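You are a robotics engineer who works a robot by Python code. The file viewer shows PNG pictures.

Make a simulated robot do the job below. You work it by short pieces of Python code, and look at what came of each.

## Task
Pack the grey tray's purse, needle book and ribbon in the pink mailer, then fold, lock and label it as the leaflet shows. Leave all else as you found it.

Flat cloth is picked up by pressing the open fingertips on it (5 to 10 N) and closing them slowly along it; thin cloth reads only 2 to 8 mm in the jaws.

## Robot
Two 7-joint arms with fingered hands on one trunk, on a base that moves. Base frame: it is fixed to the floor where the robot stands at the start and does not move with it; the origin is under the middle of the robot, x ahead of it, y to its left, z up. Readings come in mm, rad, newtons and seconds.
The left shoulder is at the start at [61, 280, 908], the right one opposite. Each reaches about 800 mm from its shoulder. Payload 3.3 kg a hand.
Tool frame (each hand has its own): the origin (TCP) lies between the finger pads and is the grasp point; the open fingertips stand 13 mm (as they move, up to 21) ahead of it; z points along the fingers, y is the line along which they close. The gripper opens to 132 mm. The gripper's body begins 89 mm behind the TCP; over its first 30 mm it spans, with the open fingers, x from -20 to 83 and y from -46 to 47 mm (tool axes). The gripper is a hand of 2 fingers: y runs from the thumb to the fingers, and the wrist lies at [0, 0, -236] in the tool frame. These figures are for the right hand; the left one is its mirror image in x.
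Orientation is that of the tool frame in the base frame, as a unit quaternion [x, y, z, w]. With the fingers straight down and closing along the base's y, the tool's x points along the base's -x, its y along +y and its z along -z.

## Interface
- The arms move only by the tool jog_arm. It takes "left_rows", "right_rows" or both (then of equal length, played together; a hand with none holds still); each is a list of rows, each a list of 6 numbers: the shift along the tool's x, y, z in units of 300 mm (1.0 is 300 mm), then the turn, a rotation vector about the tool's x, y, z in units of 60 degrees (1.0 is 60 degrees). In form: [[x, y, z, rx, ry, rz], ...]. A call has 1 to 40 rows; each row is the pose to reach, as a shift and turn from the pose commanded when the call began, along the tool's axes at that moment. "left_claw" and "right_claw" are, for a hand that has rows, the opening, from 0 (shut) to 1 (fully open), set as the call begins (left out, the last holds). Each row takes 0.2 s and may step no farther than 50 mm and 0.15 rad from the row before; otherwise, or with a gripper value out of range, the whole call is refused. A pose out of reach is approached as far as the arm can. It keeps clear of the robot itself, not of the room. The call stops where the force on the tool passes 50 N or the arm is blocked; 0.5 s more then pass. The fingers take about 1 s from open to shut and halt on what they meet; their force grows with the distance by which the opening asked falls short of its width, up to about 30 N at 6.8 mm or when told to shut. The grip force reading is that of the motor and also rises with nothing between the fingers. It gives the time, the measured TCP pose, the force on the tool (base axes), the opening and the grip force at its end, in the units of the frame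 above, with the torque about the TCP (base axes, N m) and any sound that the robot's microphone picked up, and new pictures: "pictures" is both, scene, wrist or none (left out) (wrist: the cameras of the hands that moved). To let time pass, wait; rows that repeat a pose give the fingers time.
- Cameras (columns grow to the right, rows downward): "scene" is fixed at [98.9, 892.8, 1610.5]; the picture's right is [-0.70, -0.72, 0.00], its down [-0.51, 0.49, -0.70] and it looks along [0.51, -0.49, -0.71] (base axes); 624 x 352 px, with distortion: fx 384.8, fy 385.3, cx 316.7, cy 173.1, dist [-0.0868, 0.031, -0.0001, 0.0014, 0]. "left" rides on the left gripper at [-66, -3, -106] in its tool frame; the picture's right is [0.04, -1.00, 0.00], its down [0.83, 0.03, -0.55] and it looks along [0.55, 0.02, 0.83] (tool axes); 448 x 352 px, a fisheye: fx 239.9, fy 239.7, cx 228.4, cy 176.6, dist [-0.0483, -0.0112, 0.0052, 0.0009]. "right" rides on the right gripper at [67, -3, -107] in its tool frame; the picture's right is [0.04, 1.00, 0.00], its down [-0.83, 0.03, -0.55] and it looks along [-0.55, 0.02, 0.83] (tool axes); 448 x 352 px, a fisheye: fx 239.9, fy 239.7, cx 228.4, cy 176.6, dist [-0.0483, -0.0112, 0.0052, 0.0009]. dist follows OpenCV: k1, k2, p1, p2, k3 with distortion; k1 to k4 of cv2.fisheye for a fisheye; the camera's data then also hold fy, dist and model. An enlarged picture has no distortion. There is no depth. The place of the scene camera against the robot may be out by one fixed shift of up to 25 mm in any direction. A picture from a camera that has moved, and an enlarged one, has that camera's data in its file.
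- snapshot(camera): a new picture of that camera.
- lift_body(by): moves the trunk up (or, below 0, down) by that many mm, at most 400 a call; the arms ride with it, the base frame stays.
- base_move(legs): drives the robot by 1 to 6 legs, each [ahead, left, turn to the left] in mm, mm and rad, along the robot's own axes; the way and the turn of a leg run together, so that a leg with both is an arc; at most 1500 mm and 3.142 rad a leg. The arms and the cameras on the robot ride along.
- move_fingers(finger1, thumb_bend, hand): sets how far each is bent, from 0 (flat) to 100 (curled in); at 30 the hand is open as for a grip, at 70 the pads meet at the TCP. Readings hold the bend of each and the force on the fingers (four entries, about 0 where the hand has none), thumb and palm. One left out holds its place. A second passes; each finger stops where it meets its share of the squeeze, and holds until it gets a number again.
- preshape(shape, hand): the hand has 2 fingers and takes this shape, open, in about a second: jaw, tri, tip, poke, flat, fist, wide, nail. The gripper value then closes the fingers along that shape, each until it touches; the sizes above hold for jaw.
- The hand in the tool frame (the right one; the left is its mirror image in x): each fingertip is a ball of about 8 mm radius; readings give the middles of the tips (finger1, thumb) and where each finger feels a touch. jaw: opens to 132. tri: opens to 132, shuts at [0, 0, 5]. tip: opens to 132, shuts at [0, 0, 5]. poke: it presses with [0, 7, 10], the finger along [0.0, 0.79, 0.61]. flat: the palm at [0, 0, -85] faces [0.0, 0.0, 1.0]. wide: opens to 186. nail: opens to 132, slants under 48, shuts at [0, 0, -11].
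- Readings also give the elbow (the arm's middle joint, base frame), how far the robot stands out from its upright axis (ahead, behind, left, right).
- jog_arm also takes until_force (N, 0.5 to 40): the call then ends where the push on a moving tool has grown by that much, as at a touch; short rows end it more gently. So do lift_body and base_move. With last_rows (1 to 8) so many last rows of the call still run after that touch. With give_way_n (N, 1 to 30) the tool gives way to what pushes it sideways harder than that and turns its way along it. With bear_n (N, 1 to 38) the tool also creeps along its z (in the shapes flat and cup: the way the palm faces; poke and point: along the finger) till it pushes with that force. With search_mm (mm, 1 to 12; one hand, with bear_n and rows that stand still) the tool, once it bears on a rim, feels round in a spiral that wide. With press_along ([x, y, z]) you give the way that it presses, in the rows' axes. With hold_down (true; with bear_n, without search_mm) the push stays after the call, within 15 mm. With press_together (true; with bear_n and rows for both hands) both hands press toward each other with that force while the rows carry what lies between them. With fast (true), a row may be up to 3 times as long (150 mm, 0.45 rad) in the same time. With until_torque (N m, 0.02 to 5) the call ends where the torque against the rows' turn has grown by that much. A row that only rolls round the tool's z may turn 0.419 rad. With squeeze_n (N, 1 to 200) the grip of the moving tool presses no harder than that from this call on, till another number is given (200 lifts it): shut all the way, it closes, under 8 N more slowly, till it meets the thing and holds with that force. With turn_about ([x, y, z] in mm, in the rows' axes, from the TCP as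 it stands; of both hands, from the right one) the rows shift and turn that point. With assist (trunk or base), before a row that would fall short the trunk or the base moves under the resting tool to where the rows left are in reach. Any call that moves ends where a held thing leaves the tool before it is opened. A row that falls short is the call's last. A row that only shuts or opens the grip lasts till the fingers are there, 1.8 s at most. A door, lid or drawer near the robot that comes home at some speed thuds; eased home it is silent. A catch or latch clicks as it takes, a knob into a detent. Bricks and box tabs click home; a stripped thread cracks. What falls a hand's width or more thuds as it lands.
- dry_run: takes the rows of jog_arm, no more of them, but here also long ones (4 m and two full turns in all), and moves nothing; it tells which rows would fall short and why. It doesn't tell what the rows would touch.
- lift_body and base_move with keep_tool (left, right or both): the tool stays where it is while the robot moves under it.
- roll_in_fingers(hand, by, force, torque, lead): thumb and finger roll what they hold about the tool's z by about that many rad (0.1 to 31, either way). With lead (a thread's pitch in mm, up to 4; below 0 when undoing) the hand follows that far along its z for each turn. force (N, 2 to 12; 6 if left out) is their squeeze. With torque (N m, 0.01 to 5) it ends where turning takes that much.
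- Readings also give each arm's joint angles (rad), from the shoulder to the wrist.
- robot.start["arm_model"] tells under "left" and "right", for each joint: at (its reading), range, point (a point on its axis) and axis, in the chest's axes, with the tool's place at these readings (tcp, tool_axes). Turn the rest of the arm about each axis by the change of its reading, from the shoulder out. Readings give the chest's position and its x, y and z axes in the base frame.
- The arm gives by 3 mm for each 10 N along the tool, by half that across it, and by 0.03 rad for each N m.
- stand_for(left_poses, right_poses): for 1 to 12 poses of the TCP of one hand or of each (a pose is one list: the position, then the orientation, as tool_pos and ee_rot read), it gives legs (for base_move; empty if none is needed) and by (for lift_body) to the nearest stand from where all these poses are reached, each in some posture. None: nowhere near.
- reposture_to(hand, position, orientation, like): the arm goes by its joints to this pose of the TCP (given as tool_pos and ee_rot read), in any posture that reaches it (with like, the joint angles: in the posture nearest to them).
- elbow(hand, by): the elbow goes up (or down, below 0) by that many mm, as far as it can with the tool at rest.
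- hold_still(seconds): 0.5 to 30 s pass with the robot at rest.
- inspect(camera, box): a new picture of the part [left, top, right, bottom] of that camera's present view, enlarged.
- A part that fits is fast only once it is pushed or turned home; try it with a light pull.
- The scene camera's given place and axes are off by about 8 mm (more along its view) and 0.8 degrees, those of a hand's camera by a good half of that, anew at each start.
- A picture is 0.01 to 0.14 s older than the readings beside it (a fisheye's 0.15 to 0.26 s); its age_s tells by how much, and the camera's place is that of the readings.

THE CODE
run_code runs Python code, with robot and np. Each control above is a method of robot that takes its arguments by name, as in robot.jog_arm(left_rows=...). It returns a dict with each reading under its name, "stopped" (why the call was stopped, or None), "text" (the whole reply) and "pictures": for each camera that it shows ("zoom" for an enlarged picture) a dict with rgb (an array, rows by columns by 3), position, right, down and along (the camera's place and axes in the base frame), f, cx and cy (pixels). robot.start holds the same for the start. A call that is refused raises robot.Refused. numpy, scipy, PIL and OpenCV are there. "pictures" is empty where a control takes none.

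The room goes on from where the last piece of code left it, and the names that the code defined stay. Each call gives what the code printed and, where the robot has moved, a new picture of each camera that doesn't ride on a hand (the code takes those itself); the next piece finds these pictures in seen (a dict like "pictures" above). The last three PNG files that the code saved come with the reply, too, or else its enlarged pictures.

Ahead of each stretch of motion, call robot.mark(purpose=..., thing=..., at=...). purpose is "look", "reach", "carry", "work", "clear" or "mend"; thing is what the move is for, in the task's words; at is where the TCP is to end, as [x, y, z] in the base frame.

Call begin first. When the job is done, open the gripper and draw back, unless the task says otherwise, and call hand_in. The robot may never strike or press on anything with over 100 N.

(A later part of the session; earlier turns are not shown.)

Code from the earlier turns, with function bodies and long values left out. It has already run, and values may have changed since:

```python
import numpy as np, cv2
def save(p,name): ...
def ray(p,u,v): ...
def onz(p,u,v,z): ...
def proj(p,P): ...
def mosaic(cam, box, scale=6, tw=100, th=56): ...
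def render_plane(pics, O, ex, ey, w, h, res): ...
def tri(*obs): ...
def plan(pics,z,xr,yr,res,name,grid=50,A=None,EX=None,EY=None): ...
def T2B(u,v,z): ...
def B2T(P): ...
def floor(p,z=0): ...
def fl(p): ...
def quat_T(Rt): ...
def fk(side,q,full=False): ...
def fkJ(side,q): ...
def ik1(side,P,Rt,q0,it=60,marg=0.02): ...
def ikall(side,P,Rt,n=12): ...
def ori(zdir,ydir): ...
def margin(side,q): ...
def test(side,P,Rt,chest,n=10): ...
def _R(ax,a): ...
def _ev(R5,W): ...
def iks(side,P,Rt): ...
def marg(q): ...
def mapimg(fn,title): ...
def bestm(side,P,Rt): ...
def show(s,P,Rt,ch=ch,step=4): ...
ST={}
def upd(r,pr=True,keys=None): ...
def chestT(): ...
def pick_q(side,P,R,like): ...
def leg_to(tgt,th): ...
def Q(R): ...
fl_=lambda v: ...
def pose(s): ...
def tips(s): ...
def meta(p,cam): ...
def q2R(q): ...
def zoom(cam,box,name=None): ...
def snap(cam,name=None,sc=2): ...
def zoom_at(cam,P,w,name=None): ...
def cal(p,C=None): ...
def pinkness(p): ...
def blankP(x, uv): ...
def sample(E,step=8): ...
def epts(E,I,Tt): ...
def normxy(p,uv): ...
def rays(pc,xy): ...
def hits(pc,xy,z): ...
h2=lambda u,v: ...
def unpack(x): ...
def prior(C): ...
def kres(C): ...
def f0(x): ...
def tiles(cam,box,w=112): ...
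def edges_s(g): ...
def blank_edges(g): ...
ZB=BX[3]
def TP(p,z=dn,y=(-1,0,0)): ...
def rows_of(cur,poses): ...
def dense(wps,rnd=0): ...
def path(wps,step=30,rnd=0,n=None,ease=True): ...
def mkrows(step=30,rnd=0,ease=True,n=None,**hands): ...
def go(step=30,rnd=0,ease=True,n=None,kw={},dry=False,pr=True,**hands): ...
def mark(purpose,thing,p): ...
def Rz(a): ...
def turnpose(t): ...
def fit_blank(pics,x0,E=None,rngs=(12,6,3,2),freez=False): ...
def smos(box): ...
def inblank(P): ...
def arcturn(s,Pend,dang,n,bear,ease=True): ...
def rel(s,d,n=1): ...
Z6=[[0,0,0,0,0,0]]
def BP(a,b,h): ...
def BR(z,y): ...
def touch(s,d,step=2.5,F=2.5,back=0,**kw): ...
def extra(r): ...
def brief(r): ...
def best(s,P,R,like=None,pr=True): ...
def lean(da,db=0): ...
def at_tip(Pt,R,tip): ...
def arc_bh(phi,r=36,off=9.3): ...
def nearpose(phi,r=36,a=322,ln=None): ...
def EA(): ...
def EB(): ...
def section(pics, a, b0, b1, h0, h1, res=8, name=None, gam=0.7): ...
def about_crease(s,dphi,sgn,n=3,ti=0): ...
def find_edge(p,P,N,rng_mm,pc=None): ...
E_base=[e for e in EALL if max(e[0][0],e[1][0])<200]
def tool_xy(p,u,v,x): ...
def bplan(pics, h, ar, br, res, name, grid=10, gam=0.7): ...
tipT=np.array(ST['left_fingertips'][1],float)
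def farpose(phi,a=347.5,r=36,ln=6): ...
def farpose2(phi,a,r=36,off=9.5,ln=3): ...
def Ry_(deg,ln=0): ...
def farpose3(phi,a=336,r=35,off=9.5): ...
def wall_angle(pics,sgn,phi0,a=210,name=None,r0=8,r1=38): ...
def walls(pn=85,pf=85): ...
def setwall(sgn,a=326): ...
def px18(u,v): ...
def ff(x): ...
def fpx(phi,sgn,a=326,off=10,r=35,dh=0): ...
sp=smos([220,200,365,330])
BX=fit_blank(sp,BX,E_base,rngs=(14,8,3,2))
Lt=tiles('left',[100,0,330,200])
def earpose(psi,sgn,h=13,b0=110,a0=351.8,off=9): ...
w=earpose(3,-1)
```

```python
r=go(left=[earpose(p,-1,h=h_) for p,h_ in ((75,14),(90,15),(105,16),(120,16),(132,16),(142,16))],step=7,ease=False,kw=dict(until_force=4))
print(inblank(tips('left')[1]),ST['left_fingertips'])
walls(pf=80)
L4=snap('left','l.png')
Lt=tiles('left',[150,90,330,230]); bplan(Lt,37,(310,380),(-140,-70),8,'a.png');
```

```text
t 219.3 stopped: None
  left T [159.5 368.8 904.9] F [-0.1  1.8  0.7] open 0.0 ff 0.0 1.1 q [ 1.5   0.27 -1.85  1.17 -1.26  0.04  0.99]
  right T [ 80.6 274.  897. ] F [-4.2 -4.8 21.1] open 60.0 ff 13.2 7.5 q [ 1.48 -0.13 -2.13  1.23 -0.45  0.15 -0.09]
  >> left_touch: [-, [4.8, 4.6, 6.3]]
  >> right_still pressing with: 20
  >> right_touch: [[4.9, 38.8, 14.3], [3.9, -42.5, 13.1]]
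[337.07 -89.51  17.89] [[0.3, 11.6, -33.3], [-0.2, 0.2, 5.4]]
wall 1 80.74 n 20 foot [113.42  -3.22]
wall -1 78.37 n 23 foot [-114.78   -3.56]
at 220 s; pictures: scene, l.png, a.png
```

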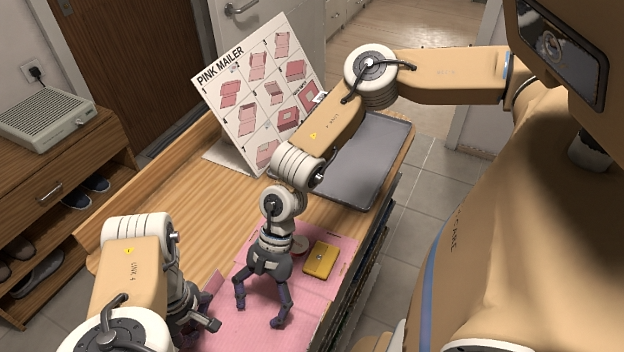

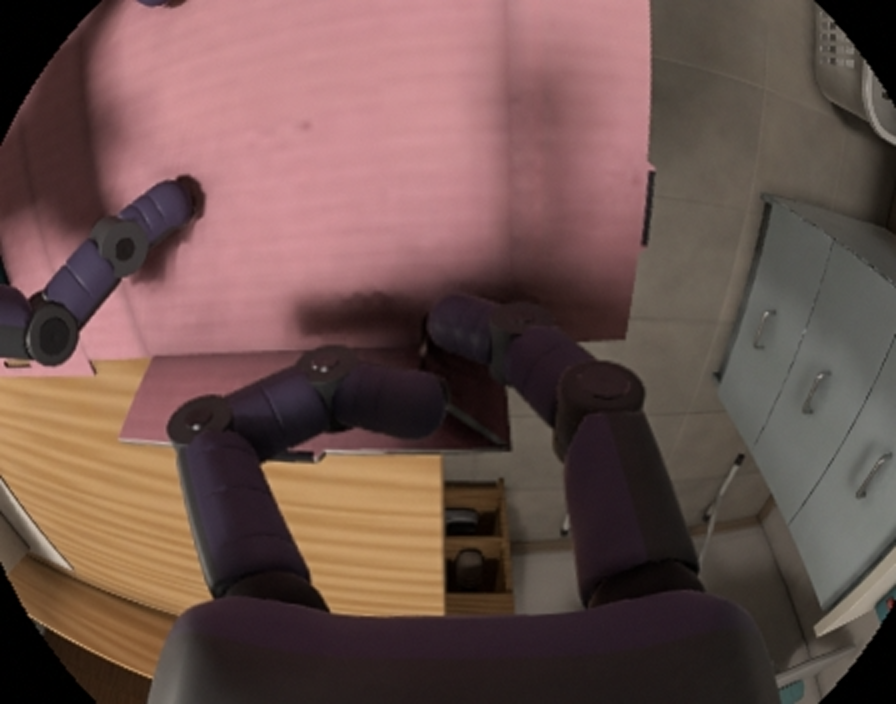

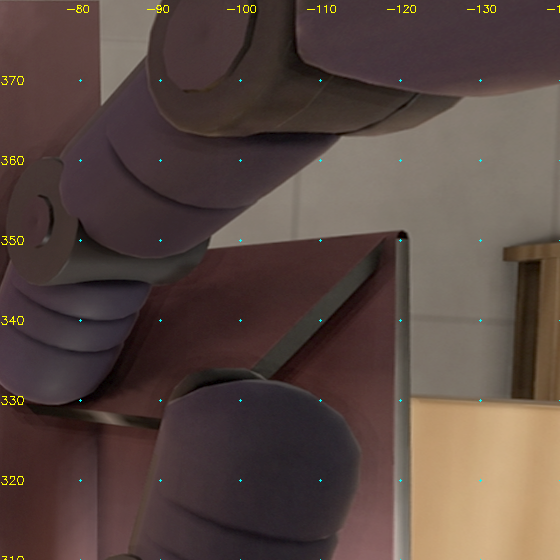

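```python
r=upd(robot.hold_still(seconds=12),False)
w=at_tip(BP(326,128,33),Ry_(90,0),tipT)
mark('reach','pink mailer side wall',w)
r=go(left=[earpose(115,-1,h=20),at_tip(BP(366,-76,30),Ry_(90,0),tipT),at_tip(BP(362,-40,55),Ry_(90,0),tipT),at_tip(BP(335,105,66),Ry_(90,0),tipT),at_tip(BP(326,131,56),Ry_(90,0),tipT),w],step=26,rnd=12)
print(inblank(tips('left')[1]))
sp=smos([220,200,365,330]); BX=fit_blank(sp,BX,E_base,rngs=(8,3,2))
walls()
L4=snap('left','l.png')
```

```text
t 234.7 stopped: None
  left T [-56.8 345.  919.4] F [ 0.3 -0.7 -0.3] open 0.0 ff 0.0 0.0 q [ 1.62  0.31 -2.01  2.3  -1.22 -0.25  2.02]
  right T [ 82.1 274.7 896.8] F [-2.9 -2.6 20.4] open 59.8 ff 12.4 8.1 q [ 1.49 -0.13 -2.13  1.24 -0.45  0.15 -0.08]
  >> right_still pressing with: 20
  >> right_touch: [[4.0, 38.7, 13.7], [4.2, -43.3, 13.9]]
[324.73 127.74  32.39]
fit n 148 rms 0.16 T [ 88.06  27.71 881.61] yaw 93.07
wall 1 80.86 n 17 foot [113.56  -3.22]
wall -1 73.54 n 23 foot [-116.04   -4.2 ]
at 235 s; pictures: scene, l.png
```

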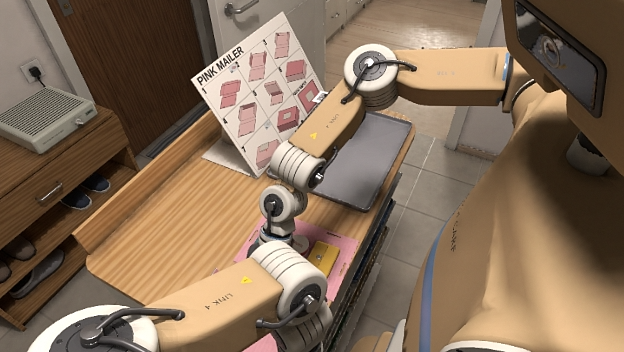

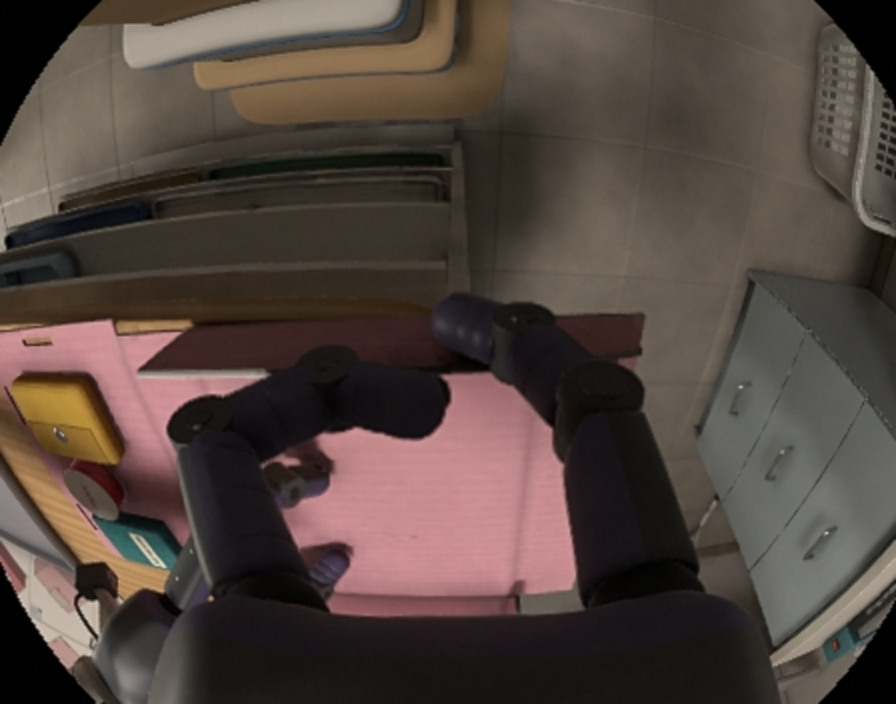

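```python
zf=zoom('right',[0,105,96,225]); wall_angle([zf],-1,75,name='a.png')
z2=zoom('right',[95,170,235,260],'b.png'); z3=zoom('left',[150,260,310,330],'c.png')
```

```text
wall -1 73.66 n 20 foot [-116.13   -4.21]
at 235 s; pictures: a.png, b.png, c.png
```

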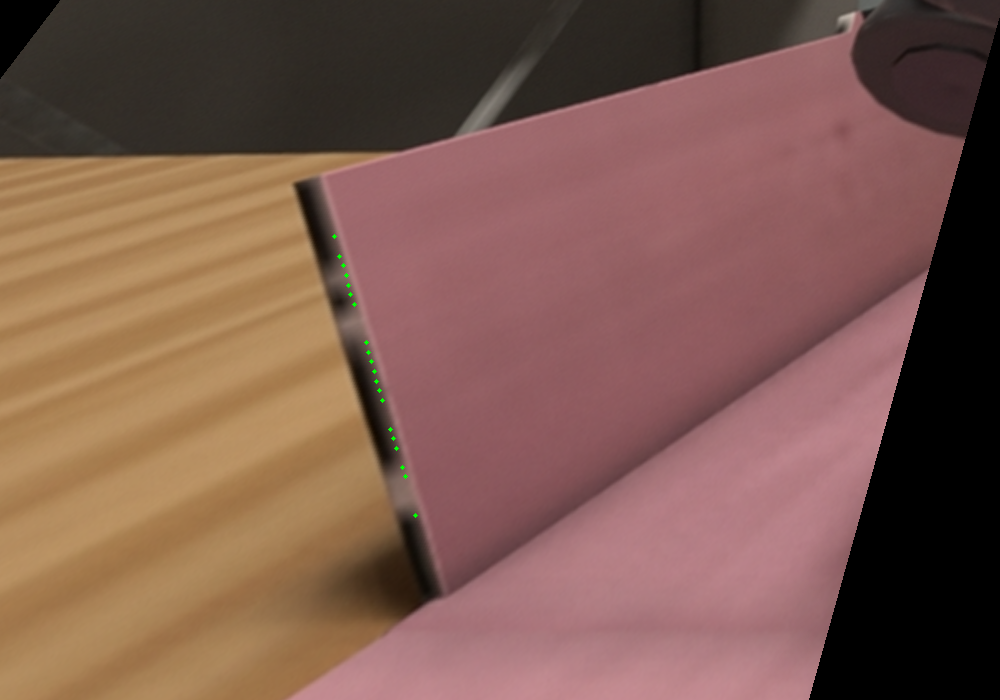

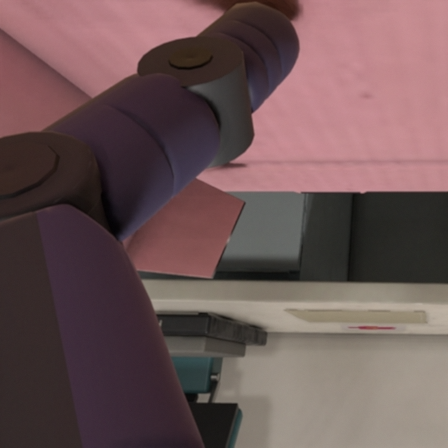

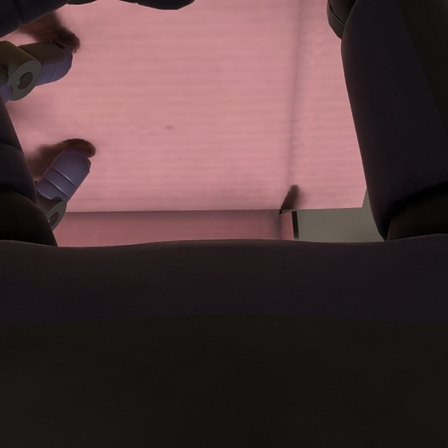

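```python
mark('work','pink mailer side wall',fpx(143,1))
r=go(left=[fpx(p,1) for p in (82,96,110,122,132)],step=9)
r=go(left=[fpx(p,1,dh=-1) for p in (140,146,152)],step=2,ease=False,kw=dict(until_force=5))
print(inblank(tips('left')[1]))
r=go(left=about_crease('left',3,1,ti=1),n=2,ease=False)
zs=[zoom('right',[330,105,425,205])]; wall_angle(zs,1,141,r0=14)
```

```text
t 236.4 stopped: None
  left T [-24.3 347.  921. ] F [-1.4 -0.4  0.8] open 0.0 ff 0.1 1.6 q [ 1.63  0.36 -2.    2.18 -1.2  -0.19  1.86]
  right T [ 82.  275.  896.5] F [-2.6 -2.8 19.8] open 60.2 ff 11.7 7.9 q [ 1.48 -0.13 -2.13  1.24 -0.45  0.15 -0.08]
  >> left_touch: [-, [5.0, 3.3, 15.3]]
  >> right_still pressing with: 20
  >> right_touch: [[4.9, 39.0, 13.5], [5.0, -43.1, 13.2]]
t 238.0 stopped: stopped in row 6 (left hand): the force on the tool changed by as much as was asked; the commanded pose now lies on the row's line, as far along as the tool got
  left T [-22.3 346.2 917.1] F [-2.2  0.6  4.3] open 0.0 ff 0.1 4.5 q [ 1.62  0.36 -2.    2.15 -1.2  -0.18  1.83]
  right T [ 82.  274.6 896.9] F [-2.2 -1.9 20.2] open 59.5 ff 15.0 5.3 q [ 1.48 -0.13 -2.13  1.24 -0.45  0.16 -0.09]
  >> left_touch: [-, [5.1, 3.9, 13.9]]
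  >> right_still pressing with: 20
  >> right_touch: [[5.2, 37.8, 15.1], [5.2, -43.3, 13.4]]
[324.04  93.42  30.69]
t 238.9 stopped: None
  left T [-22.  346.6 916.7] F [-4.4  0.5  5.8] open 0.0 ff 0.0 6.8 q [ 1.62  0.36 -2.    2.15 -1.2  -0.18  1.82]
  right T [ 82.1 274.9 896.6] F [-2.9 -1.9 20.2] open 60.0 ff 11.1 8.6 q [ 1.48 -0.13 -2.13  1.24 -0.45  0.15 -0.09]
  >> left_touch: [-, [4.6, 2.8, 13.6]]
  >> right_still pressing with: 20
  >> right_touch: [[5.4, 39.5, 12.9], [5.2, -42.9, 14.0]]
wall 1 140.06 n 24 foot [109.86  -5.55]
at 239 s; pictures: scene, 494_zoom.png
```

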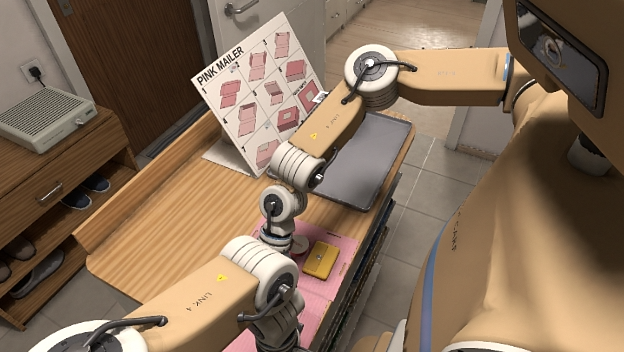

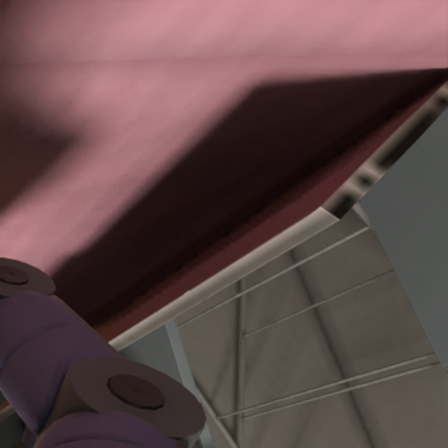

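```python
r=upd(robot.hold_still(seconds=18),False)
w=earpose(-4,1,b0=111.5)
mark('reach','pink mailer ear',w)
r=go(left=[fpx(p,1) for p in (120,100,86)]+[at_tip(BP(332,129,32),Ry_(90,0),tipT)],step=7)
walls(pf=75)
r=go(left=[at_tip(BP(372,129,26),Ry_(130,0),tipT),at_tip(BP(380,127,19),Ry_(140,0),tipT),w],step=24,rnd=10)
print(inblank(tips('left')[1]))
sp=smos([220,200,365,330]); BX=fit_blank(sp,BX,E_base,rngs=(8,3,2)); print(inblank(tips('left')[1]))
walls(pf=75)
L4=snap('left','l.png')
Lt=tiles('left',[150,60,330,200]); bplan(Lt,0.7,(330,410),(60,150),8,'a.png');
```

```text
t 258.9 stopped: None
  left T [-60.2 351.2 917.5] F [ 0.2 -0.2  0.9] open 0.0 ff 0.0 0.0 q [ 1.61  0.33 -2.01  2.32 -1.24 -0.27  2.02]
  right T [ 80.9 272.8 896.8] F [-2.4 -1.6 19.1] open 59.8 ff 14.4 4.9 q [ 1.48 -0.13 -2.13  1.24 -0.45  0.15 -0.08]
  >> right_still pressing with: 20
  >> right_touch: [[5.0, 40.2, 14.3], [5.1, -43.1, 13.1]]
wall 1 84.86 n 19 foot [112.16  -3.01]
wall -1 73.05 n 18 foot [-115.05   -3.93]
t 261.8 stopped: None
  left T [-52.7 397.3 899.4] F [-0.2 -1.3  0.7] open 0.0 ff 0.1 0.0 q [ 1.55  0.55 -2.05  2.31 -1.2  -0.34  2.66]
  right T [ 80.9 272.8 896.9] F [-1.8 -3.2 20.4] open 59.9 ff 13.5 7.0 q [ 1.48 -0.13 -2.13  1.24 -0.45  0.15 -0.08]
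  >> right_still pressing with: 20
  >> right_touch: [[5.1, 39.1, 14.2], [5.2, -43.3, 14.1]]
[377.03 120.64  12.98]
fit n 166 rms 0.15 T [ 88.2   27.86 881.61] yaw 92.97
[376.67 121.42  12.98]
wall 1 84.66 n 24 foot [113.6   -3.14]
wall -1 73.03 n 24 foot [-113.38   -3.42]
at 262 s; pictures: scene, l.png, a.png
```

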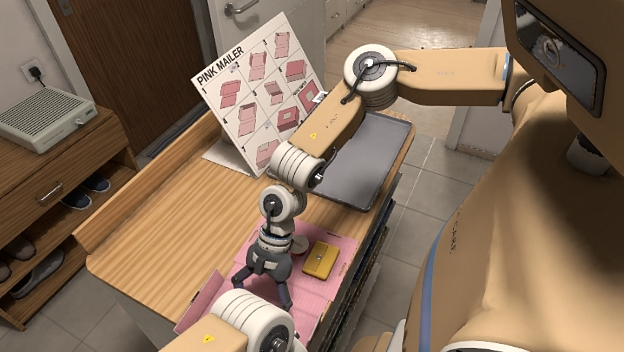

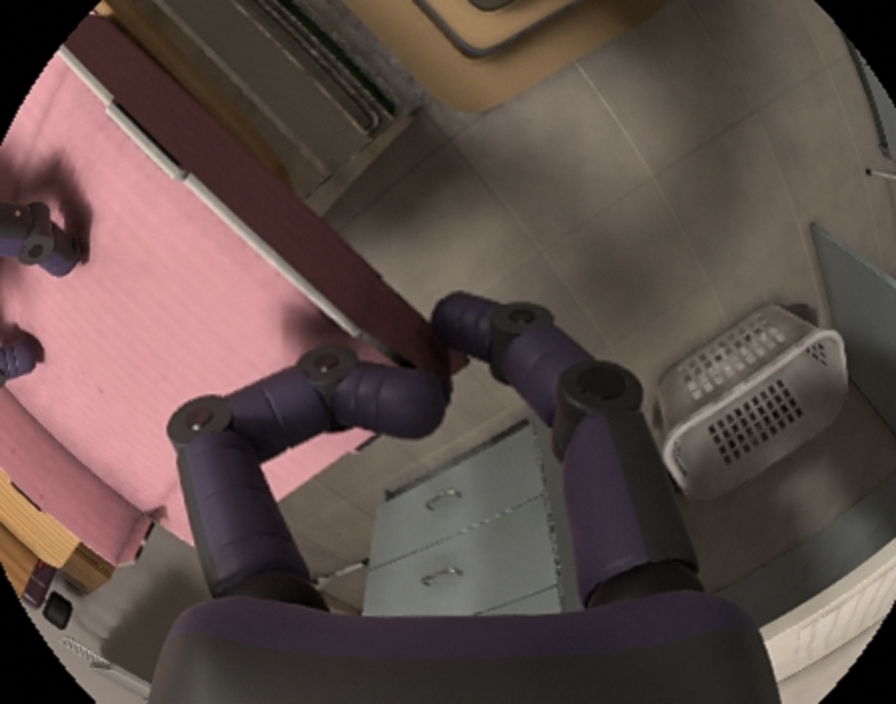

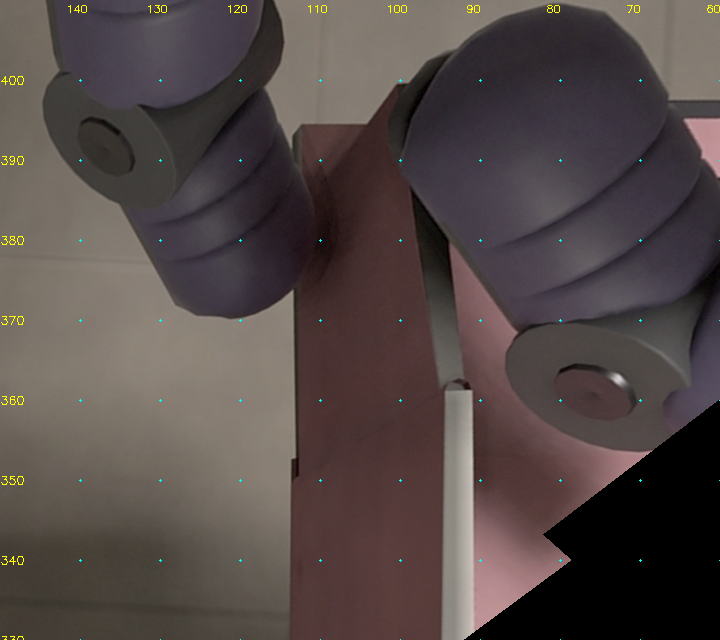

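```python
mark('work','pink mailer ear',earpose(135,1))
r=go(left=[earpose(p,1,a0=350,b0=113) for p in (10,20,32,45,60)],step=7,ease=False,kw=dict(until_force=5))
print(inblank(tips('left')[1])); pn,pf=walls(pn=93,pf=75)
if not r['stopped'] and pn and pn<102:
    r=go(left=[earpose(p,1,h=h_,a0=350.5,b0=113) for p,h_ in ((75,14),(90,14),(105,14),(120,14),(132,14),(140,14))],step=7,ease=False,kw=dict(until_force=4))
    print(inblank(tips('left')[1])); walls(pn=80,pf=75)
L4=snap('left','l.png')
```

```text
t 265.8 stopped: None
  left T [-24.1 391.7 901. ] F [-1.2  1.8 -0.2] open 0.0 ff 0.0 2.1 q [ 1.6   0.52 -2.05  2.2  -1.17 -0.26  2.15]
  right T [ 81.3 273.  896.7] F [-2. -3. 20.] open 60.4 ff 10.8 9.1 q [ 1.49 -0.12 -2.12  1.25 -0.46  0.14 -0.08]
  >> left_touch: [-, [0.6, 6.4, 5.5]]
  >> right_still pressing with: 20
  >> right_touch: [[5.1, 39.5, 13.7], [4.6, -42.0, 14.2]]
[369.56  92.93  14.59]
wall 1 92.22 n 30 foot [110.01  -3.07]
wall -1 73.02 n 23 foot [-113.05   -3.32]
t 270.1 stopped: None
  left T [-22.7 359.2 898.4] F [0.4 0.7 0.6] open 0.0 ff 0.0 1.4 q [ 1.59  0.39 -2.05  2.14 -1.16 -0.24  1.77]
  right T [ 81.3 273.2 896.6] F [-1.6 -3.1 19.5] open 60.5 ff 10.2 9.0 q [ 1.48 -0.13 -2.13  1.24 -0.45  0.14 -0.09]
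  >> left_touch: [-, [-5.8, 3.9, 5.8]]
  >> right_still pressing with: 20
  >> right_touch: [[5.2, 39.1, 14.2], [5.4, -41.5, 13.2]]
[336.89  93.07  11.99]
wall 1 80.12 n 19 foot [110.23  -2.75]
wall -1 73.4 n 22 foot [-113.29   -3.39]
at 270 s; pictures: scene, l.png
```

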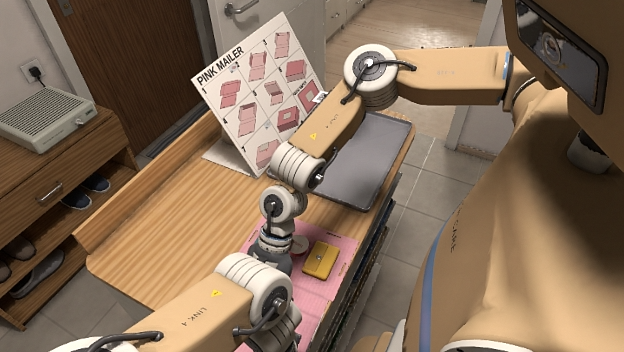

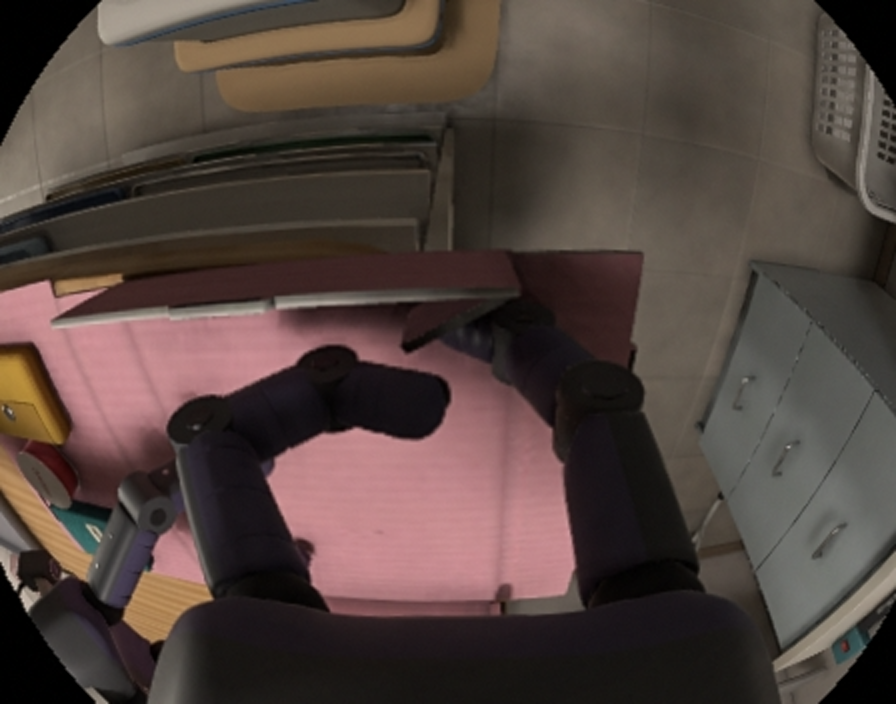

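```python
r=upd(robot.hold_still(seconds=10),False)
def Rend(ln): return BR(lean(-ln),(-1,0,0))
w=at_tip(BP(412,0,-14),Rend(15),tipT)
mark('reach','pink mailer end wall',w)
r=go(left=[at_tip(BP(352,84,15),Ry_(90,0),tipT),at_tip(BP(370,78,18),Ry_(90,0),tipT),at_tip(BP(404,30,22),Rend(9),tipT),at_tip(BP(416,4,6),Rend(14),tipT),w],step=14,rnd=8)
print(inblank(tips('left')[1])); walls(pn=80,pf=75)
sp=smos([220,200,365,330]); BX=fit_blank(sp,BX,E_base,rngs=(8,3,2)); print(inblank(tips('left')[1]))
L4=snap('left','l.png')
Lt=tiles('left',[60,0,330,300]); bplan(Lt,0.7,(320,425),(-130,130),4,'a.png');
```

```text
t 283.1 stopped: None
  left T [ 65.5 439.9 875.7] F [0.4 0.6 0.1] open 0.0 ff 0.0 0.0 q [ 1.51  0.84 -2.05  1.77 -0.84 -0.    0.97]
  right T [ 83.6 274.7 897. ] F [-1.4 -2.9 19.7] open 60.1 ff 10.1 9.4 q [ 1.48 -0.13 -2.13  1.23 -0.45  0.15 -0.09]
  >> right_still pressing with: 20
  >> right_touch: [[5.8, 38.8, 14.2], [5.3, -42.7, 13.9]]
[411.62   0.86 -10.6 ]
wall 1 76.91 n 12 foot [111.53  -2.51]
wall -1 73.43 n 23 foot [-116.21   -4.23]
fit n 169 rms 0.14 T [ 88.34  28.05 881.61] yaw 92.97
[411.44   1.02 -10.6 ]
at 283 s; pictures: scene, l.png, a.png
```

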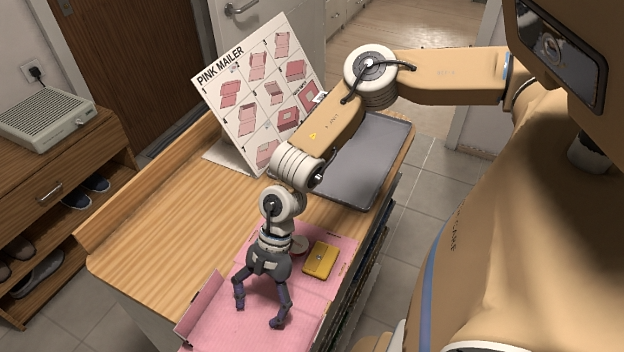

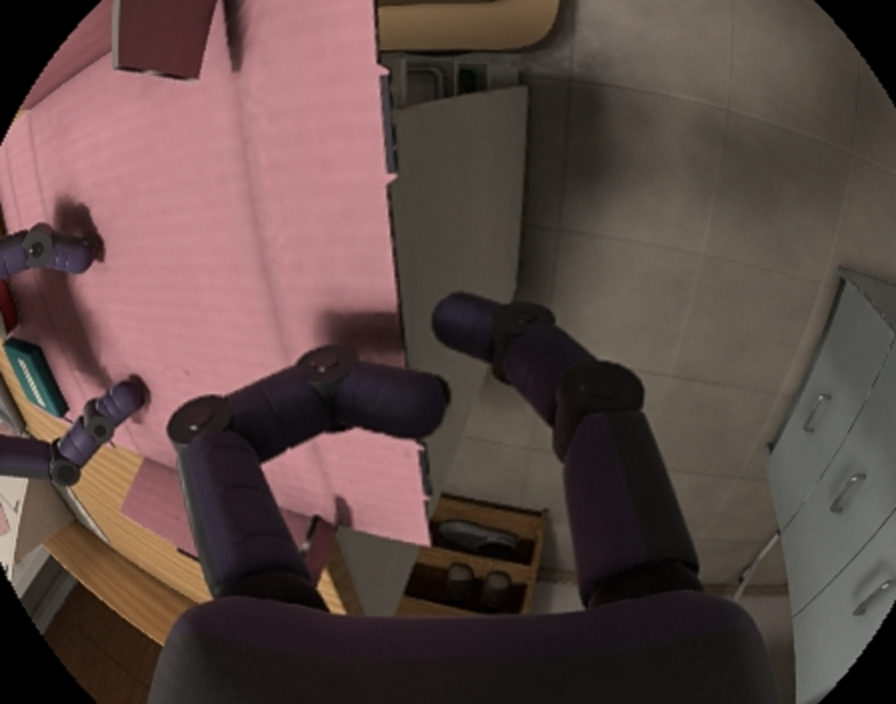

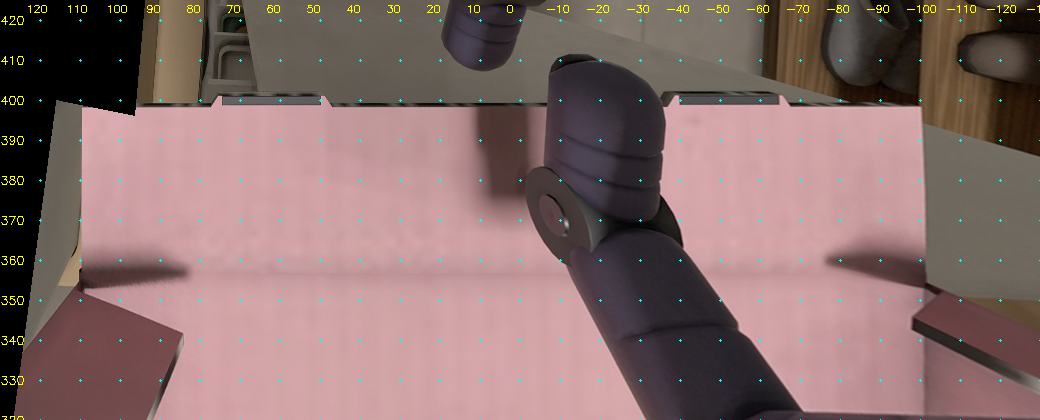

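```python
AE=352.8; DH=-3.5
def endpose(phi,r=37,off=8.5):
    f=np.radians(phi); ln=np.interp(phi,[0,60,100],[15,10,0])
    if phi<35: a=AE+44*np.cos(f)-3; h=-2+44*np.sin(f)-10.5
    else: a=AE+r*np.cos(f)+off*np.sin(f); h=-0.6+r*np.sin(f)-off*np.cos(f)
    return at_tip(BP(a,0,h+DH),Rend(ln),tipT)
mark('work','pink mailer end wall',endpose(90))
r=go(left=[at_tip(BP(403,0,-17),Rend(15),tipT)]+[endpose(p) for p in (0,10,20,30,45,58,70,80)],step=6,ease=False,kw=dict(until_force=9))
print(inblank(tips('left')[1])); walls(pn=80,pf=75)
L4=snap('left','l.png'); R4=snap('right','r.png')
```

```text
t 286.0 stopped: stopped in row 10 (left hand): the force on the tool changed by as much as was asked; the commanded pose now lies on the row's line, as far along as the tool got
  left T [ 68.6 418.4 896.1] F [ 0.5  6.3 -4.8] open 0.0 ff 0.1 7.4 q [ 1.59  0.74 -2.05  1.84 -0.93 -0.04  1.15]
  right T [ 82.2 275.2 898.9] F [-0.7 -3.1 20. ] open 60.0 ff 14.4 6.5 q [ 1.49 -0.12 -2.12  1.25 -0.46  0.15 -0.08]
  >> left_touch: [-, [-0.2, -4.4, -5.2]]
  >> right_still pressing with: 20
  >> right_touch: [[5.2, 38.9, 14.2], [5.0, -42.7, 13.8]]
[390.52  -0.37   9.15]
wall 1 73.7 n 11 foot [115.11  -2.44]
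wall -1 70.09 n 21 foot [-114.6    -3.94]
at 286 s; pictures: scene, l.png, r.png
```

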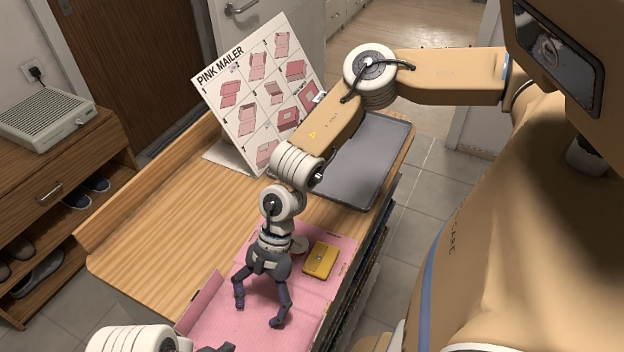

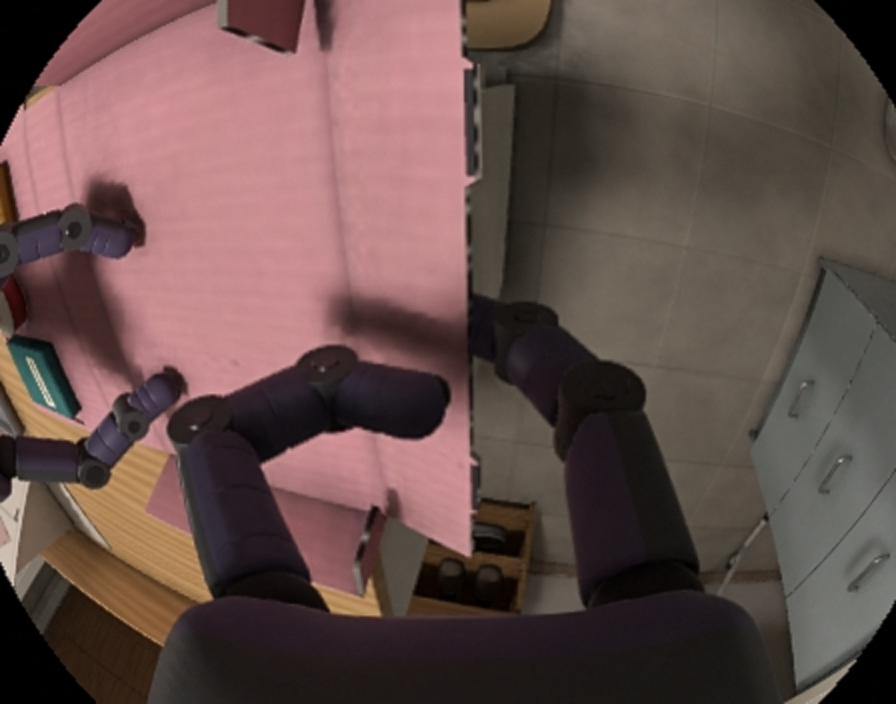

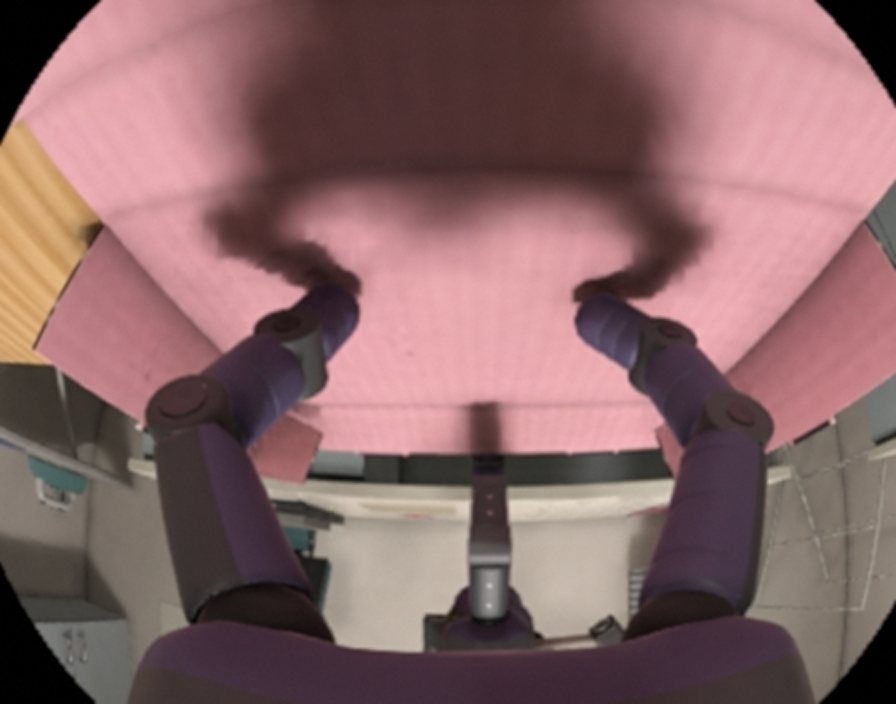

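```python
P,R=pose('right'); mark('work','pink mailer',P)
r=upd(robot.jog_arm(right_rows=Z6*3,bear_n=30,press_along=fl_(R.T@[0,0,-1]),hold_down=True)); extra(r)
sp=smos([220,200,365,330]); BX=fit_blank(sp,BX,E_base,rngs=(14,8,3,2)); print(inblank(tips('left')[1]),[inblank(t) for t in tips('right')])
walls(pn=77,pf=73)
L4=snap('left','l.png')
```

```text
t 286.9 stopped: None
  left T [ 68.7 418.9 895.7] F [-0.2  4.6 -6.8] open 0.0 ff 0.0 8.1 q [ 1.59  0.74 -2.05  1.84 -0.93 -0.04  1.14]
  right T [ 83.1 276.3 897.5] F [-1.  -5.3 27.1] open 60.3 ff 18.2 9.5 q [ 1.48 -0.12 -2.13  1.24 -0.45  0.15 -0.09]
  >> left_mean force: [-1.68, 5.38, -5.85]
  >> left_touch: [-, [-0.5, 1.5, -2.7]]
  >> right_mean force: [-0.45, -4.16, 25.45]
  >> right_still pressing with: 30
  >> right_touch: [[4.7, 39.4, 13.8], [4.9, -43.9, 13.1]]
fit n 168 rms 0.14 T [ 88.31  28.02 881.61] yaw 92.95
[389.26  -0.87   9.62] [array([253.26,  29.72,  11.66]), array([247.02, -46.54,  12.3 ])]
wall 1 79.15 n 10 foot [113.9   -2.46]
wall -1 70.75 n 23 foot [-113.01   -3.35]
at 287 s; pictures: scene, l.png
```

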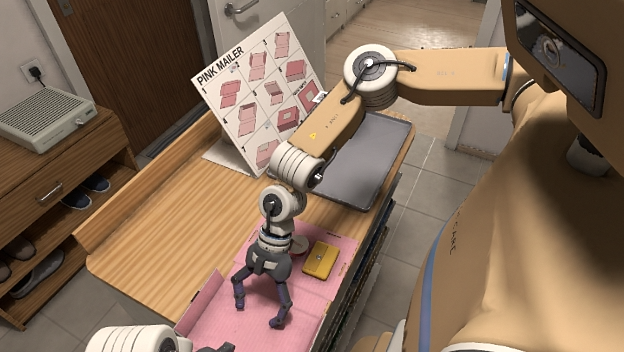

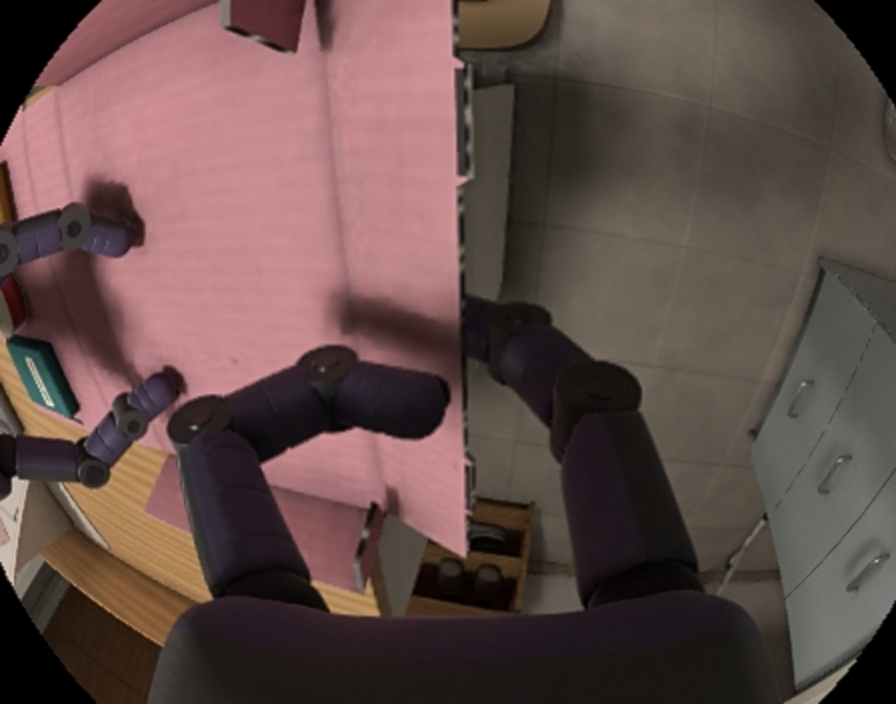

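```python
mark('work','pink mailer end wall',endpose(90))
r=go(left=[endpose(p) for p in (45,55,65,75)],step=5,ease=False,kw=dict(until_force=8))
print(inblank(tips('left')[1]),ST['left_fingertips']); walls(pn=77,pf=73)
L4=snap('left','l.png'); R4=snap('right','r.png')
```

```text
t 288.7 stopped: None
  left T [ 68.1 398.4 916.1] F [-0.1  6.3 -5.9] open 0.0 ff 0.0 7.4 q [ 1.64  0.6  -2.02  1.85 -1.06 -0.04  1.3 ]
  right T [ 83.3 276.2 897.3] F [-1.1 -5.4 29.8] open 60.0 ff 18.3 11.9 q [ 1.48 -0.12 -2.13  1.24 -0.45  0.15 -0.09]
  >> left_touch: [-, [0.3, 5.3, 3.7]]
  >> right_still pressing with: 30
  >> right_touch: [[5.2, 39.0, 13.8], [5.1, -42.4, 14.2]]
[370.46   1.2   28.81] [[0.3, 11.6, -33.3], [-0.1, -0.1, 5.7]]
wall 1 78.77 n 13 foot [112.74  -2.54]
wall -1 73.48 n 25 foot [-113.41   -3.42]
at 289 s; pictures: scene, l.png, r.png
```

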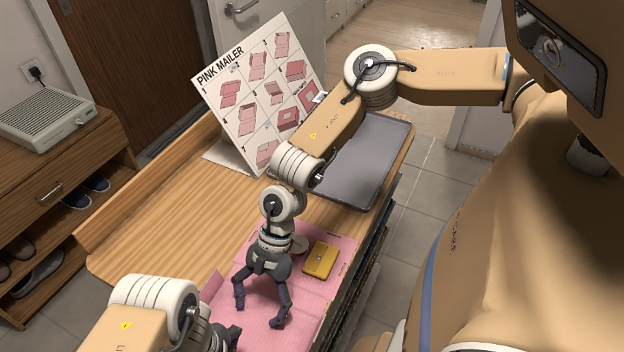

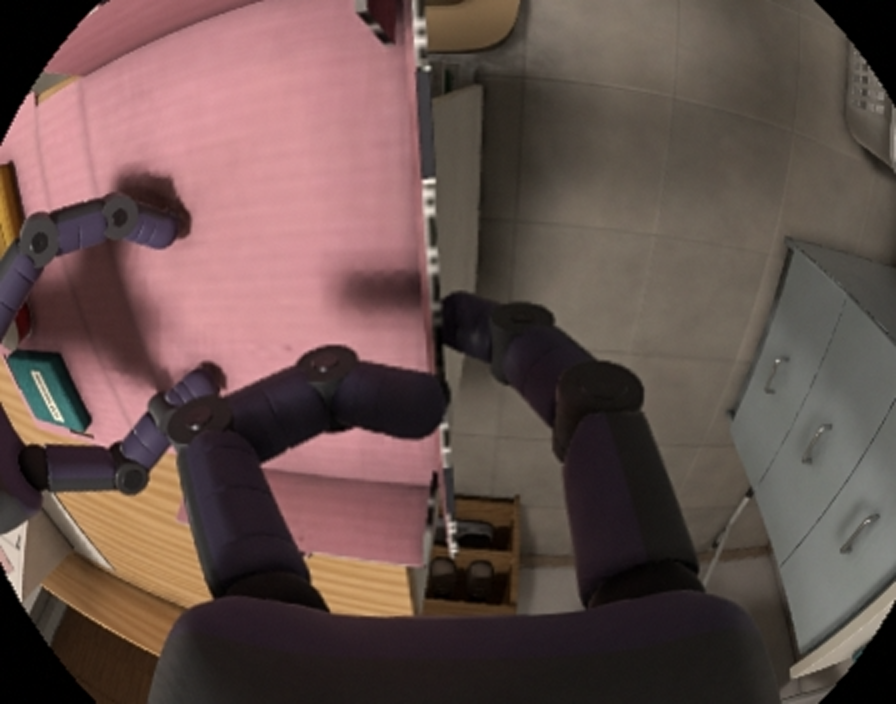

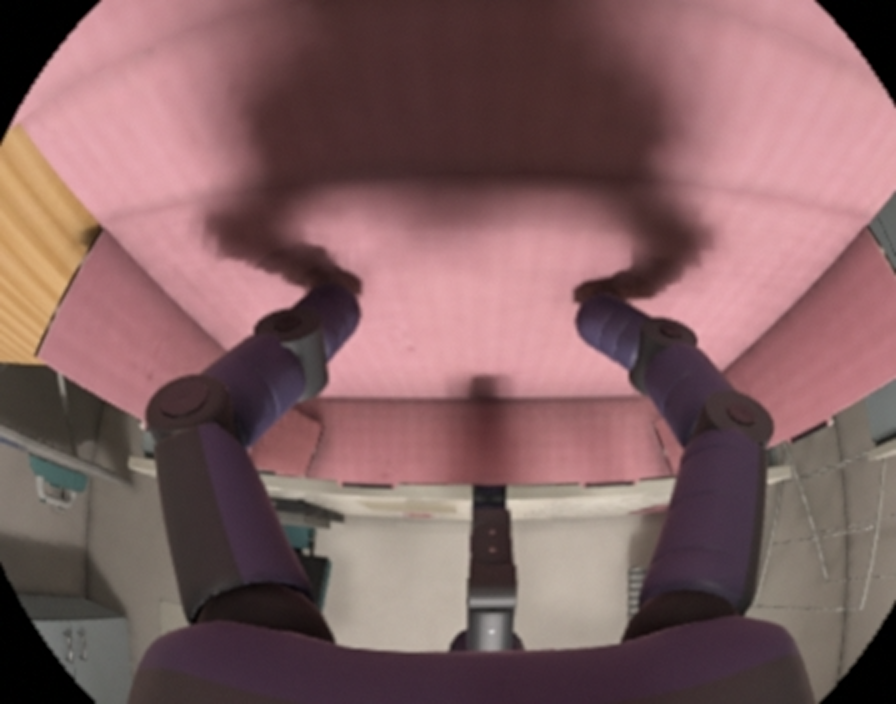

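```python
r=go(left=[endpose(p,off=o) for p,o in ((85,8),(95,8),(105,8.5),(115,9),(125,9.5),(135,10),(143,10))],step=3.5,ease=False,kw=dict(until_force=7))
print(inblank(tips('left')[1]),ST['left_fingertips']); walls(pn=77,pf=73)
L4=snap('left','l.png'); R4=snap('right','r.png')
```

```text
t 291.4 stopped: stopped in row 10 (left hand): the force on the tool changed by as much as was asked; the commanded pose now lies on the row's line, as far along as the tool got
  left T [ 69.6 377.8 923.5] F [ 0.2  9.2 -0.8] open 0.0 ff 0.0 7.8 q [ 1.66  0.43 -2.    1.8  -1.18 -0.02  1.43]
  right T [ 83.2 276.  897.2] F [-1.7 -4.4 29. ] open 60.0 ff 18.3 11.4 q [ 1.48 -0.12 -2.13  1.24 -0.45  0.15 -0.09]
  >> left_touch: [-, [0.0, 8.3, 5.7]]
  >> right_still pressing with: 30
  >> right_touch: [[5.5, 39.4, 14.5], [4.1, -42.7, 14.3]]
[347.45   0.23  38.56] [[0.3, 11.6, -33.3], [0.4, 2.9, 3.3]]
wall 1 114.07 n 11 foot [127.52   0.98]
wall -1 66.71 n 23 foot [-113.95   -3.85]
at 291 s; pictures: scene, l.png, r.png
```

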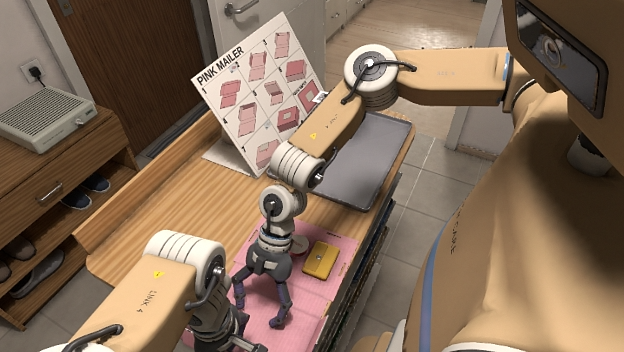

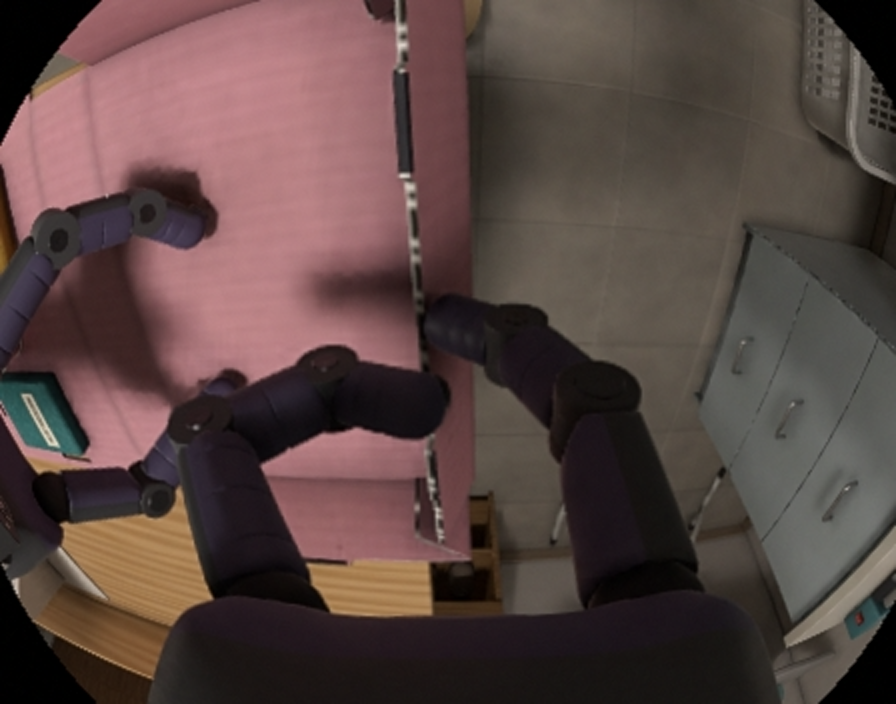

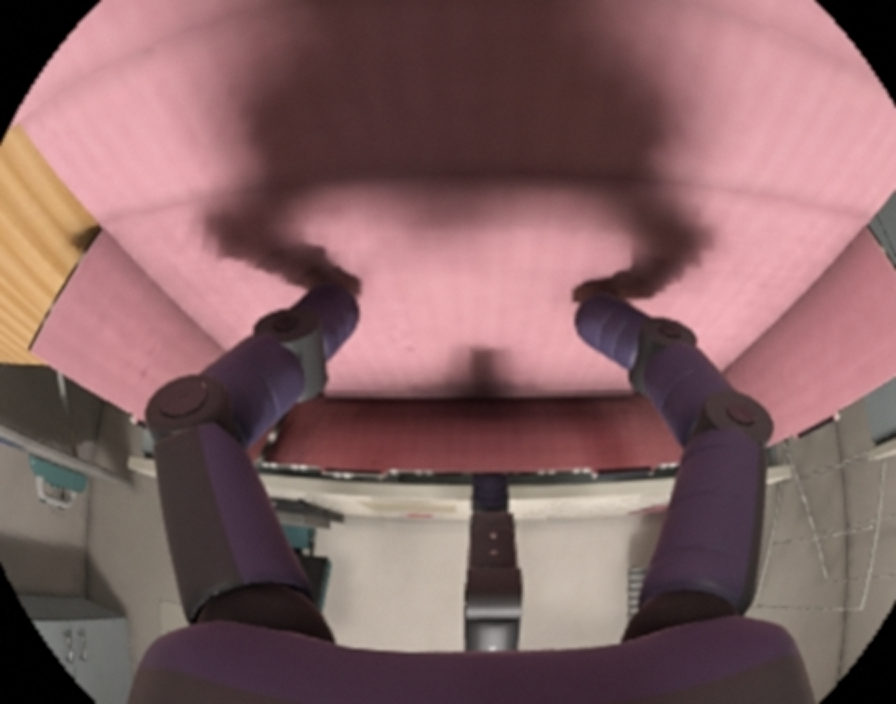

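```python
r=go(left=[endpose(p,off=o,r=36) for p,o in ((122,9.5),(130,10),(138,10),(146,10))],step=3,ease=False,kw=dict(until_force=6))
print(inblank(tips('left')[1]),ST['left_fingertips']); walls(pn=65,pf=62)
L4=snap('left','l.png'); z=zoom('left',[170,220,280,310],'a.png')
def end_angle(L):
    # tab's dark catch / top edge of end wall seen from the left camera
    pass
Lt=tiles('left',[150,0,280,150]); bplan(Lt,30,(310,370),(0,120),8,'b.png');
print(inblank(cal(L4)['position']))
```

```text
t 292.9 stopped: stopped in row 5 (left hand): the force on the tool changed by as much as was asked; the commanded pose now lies on the row's line, as far along as the tool got
  left T [ 70.  374.5 924.1] F [0.4 7.2 1.5] open 0.0 ff 0.0 6.3 q [ 1.66  0.43 -2.    1.8  -1.17 -0.02  1.43]
  right T [ 83.2 276.  897.2] F [-3.9 -5.2 30.4] open 60.1 ff 17.0 12.6 q [ 1.48 -0.12 -2.13  1.24 -0.45  0.15 -0.09]
  >> left_touch: [-, [0.4, 7.3, 8.2]]
  >> right_still pressing with: 30
  >> right_touch: [[4.6, 39.4, 13.8], [5.2, -42.5, 14.1]]
[345.2    0.79  38.59] [[0.3, 11.6, -33.3], [-0.3, 1.8, 3.9]]
wall 1 117.85 n 13 foot [130.83   1.61]
wall -1 61.27 n 21 foot [-114.51   -4.35]
[347.56  73.8  156.77]
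at 293 s; pictures: scene, l.png, a.png, b.png
```

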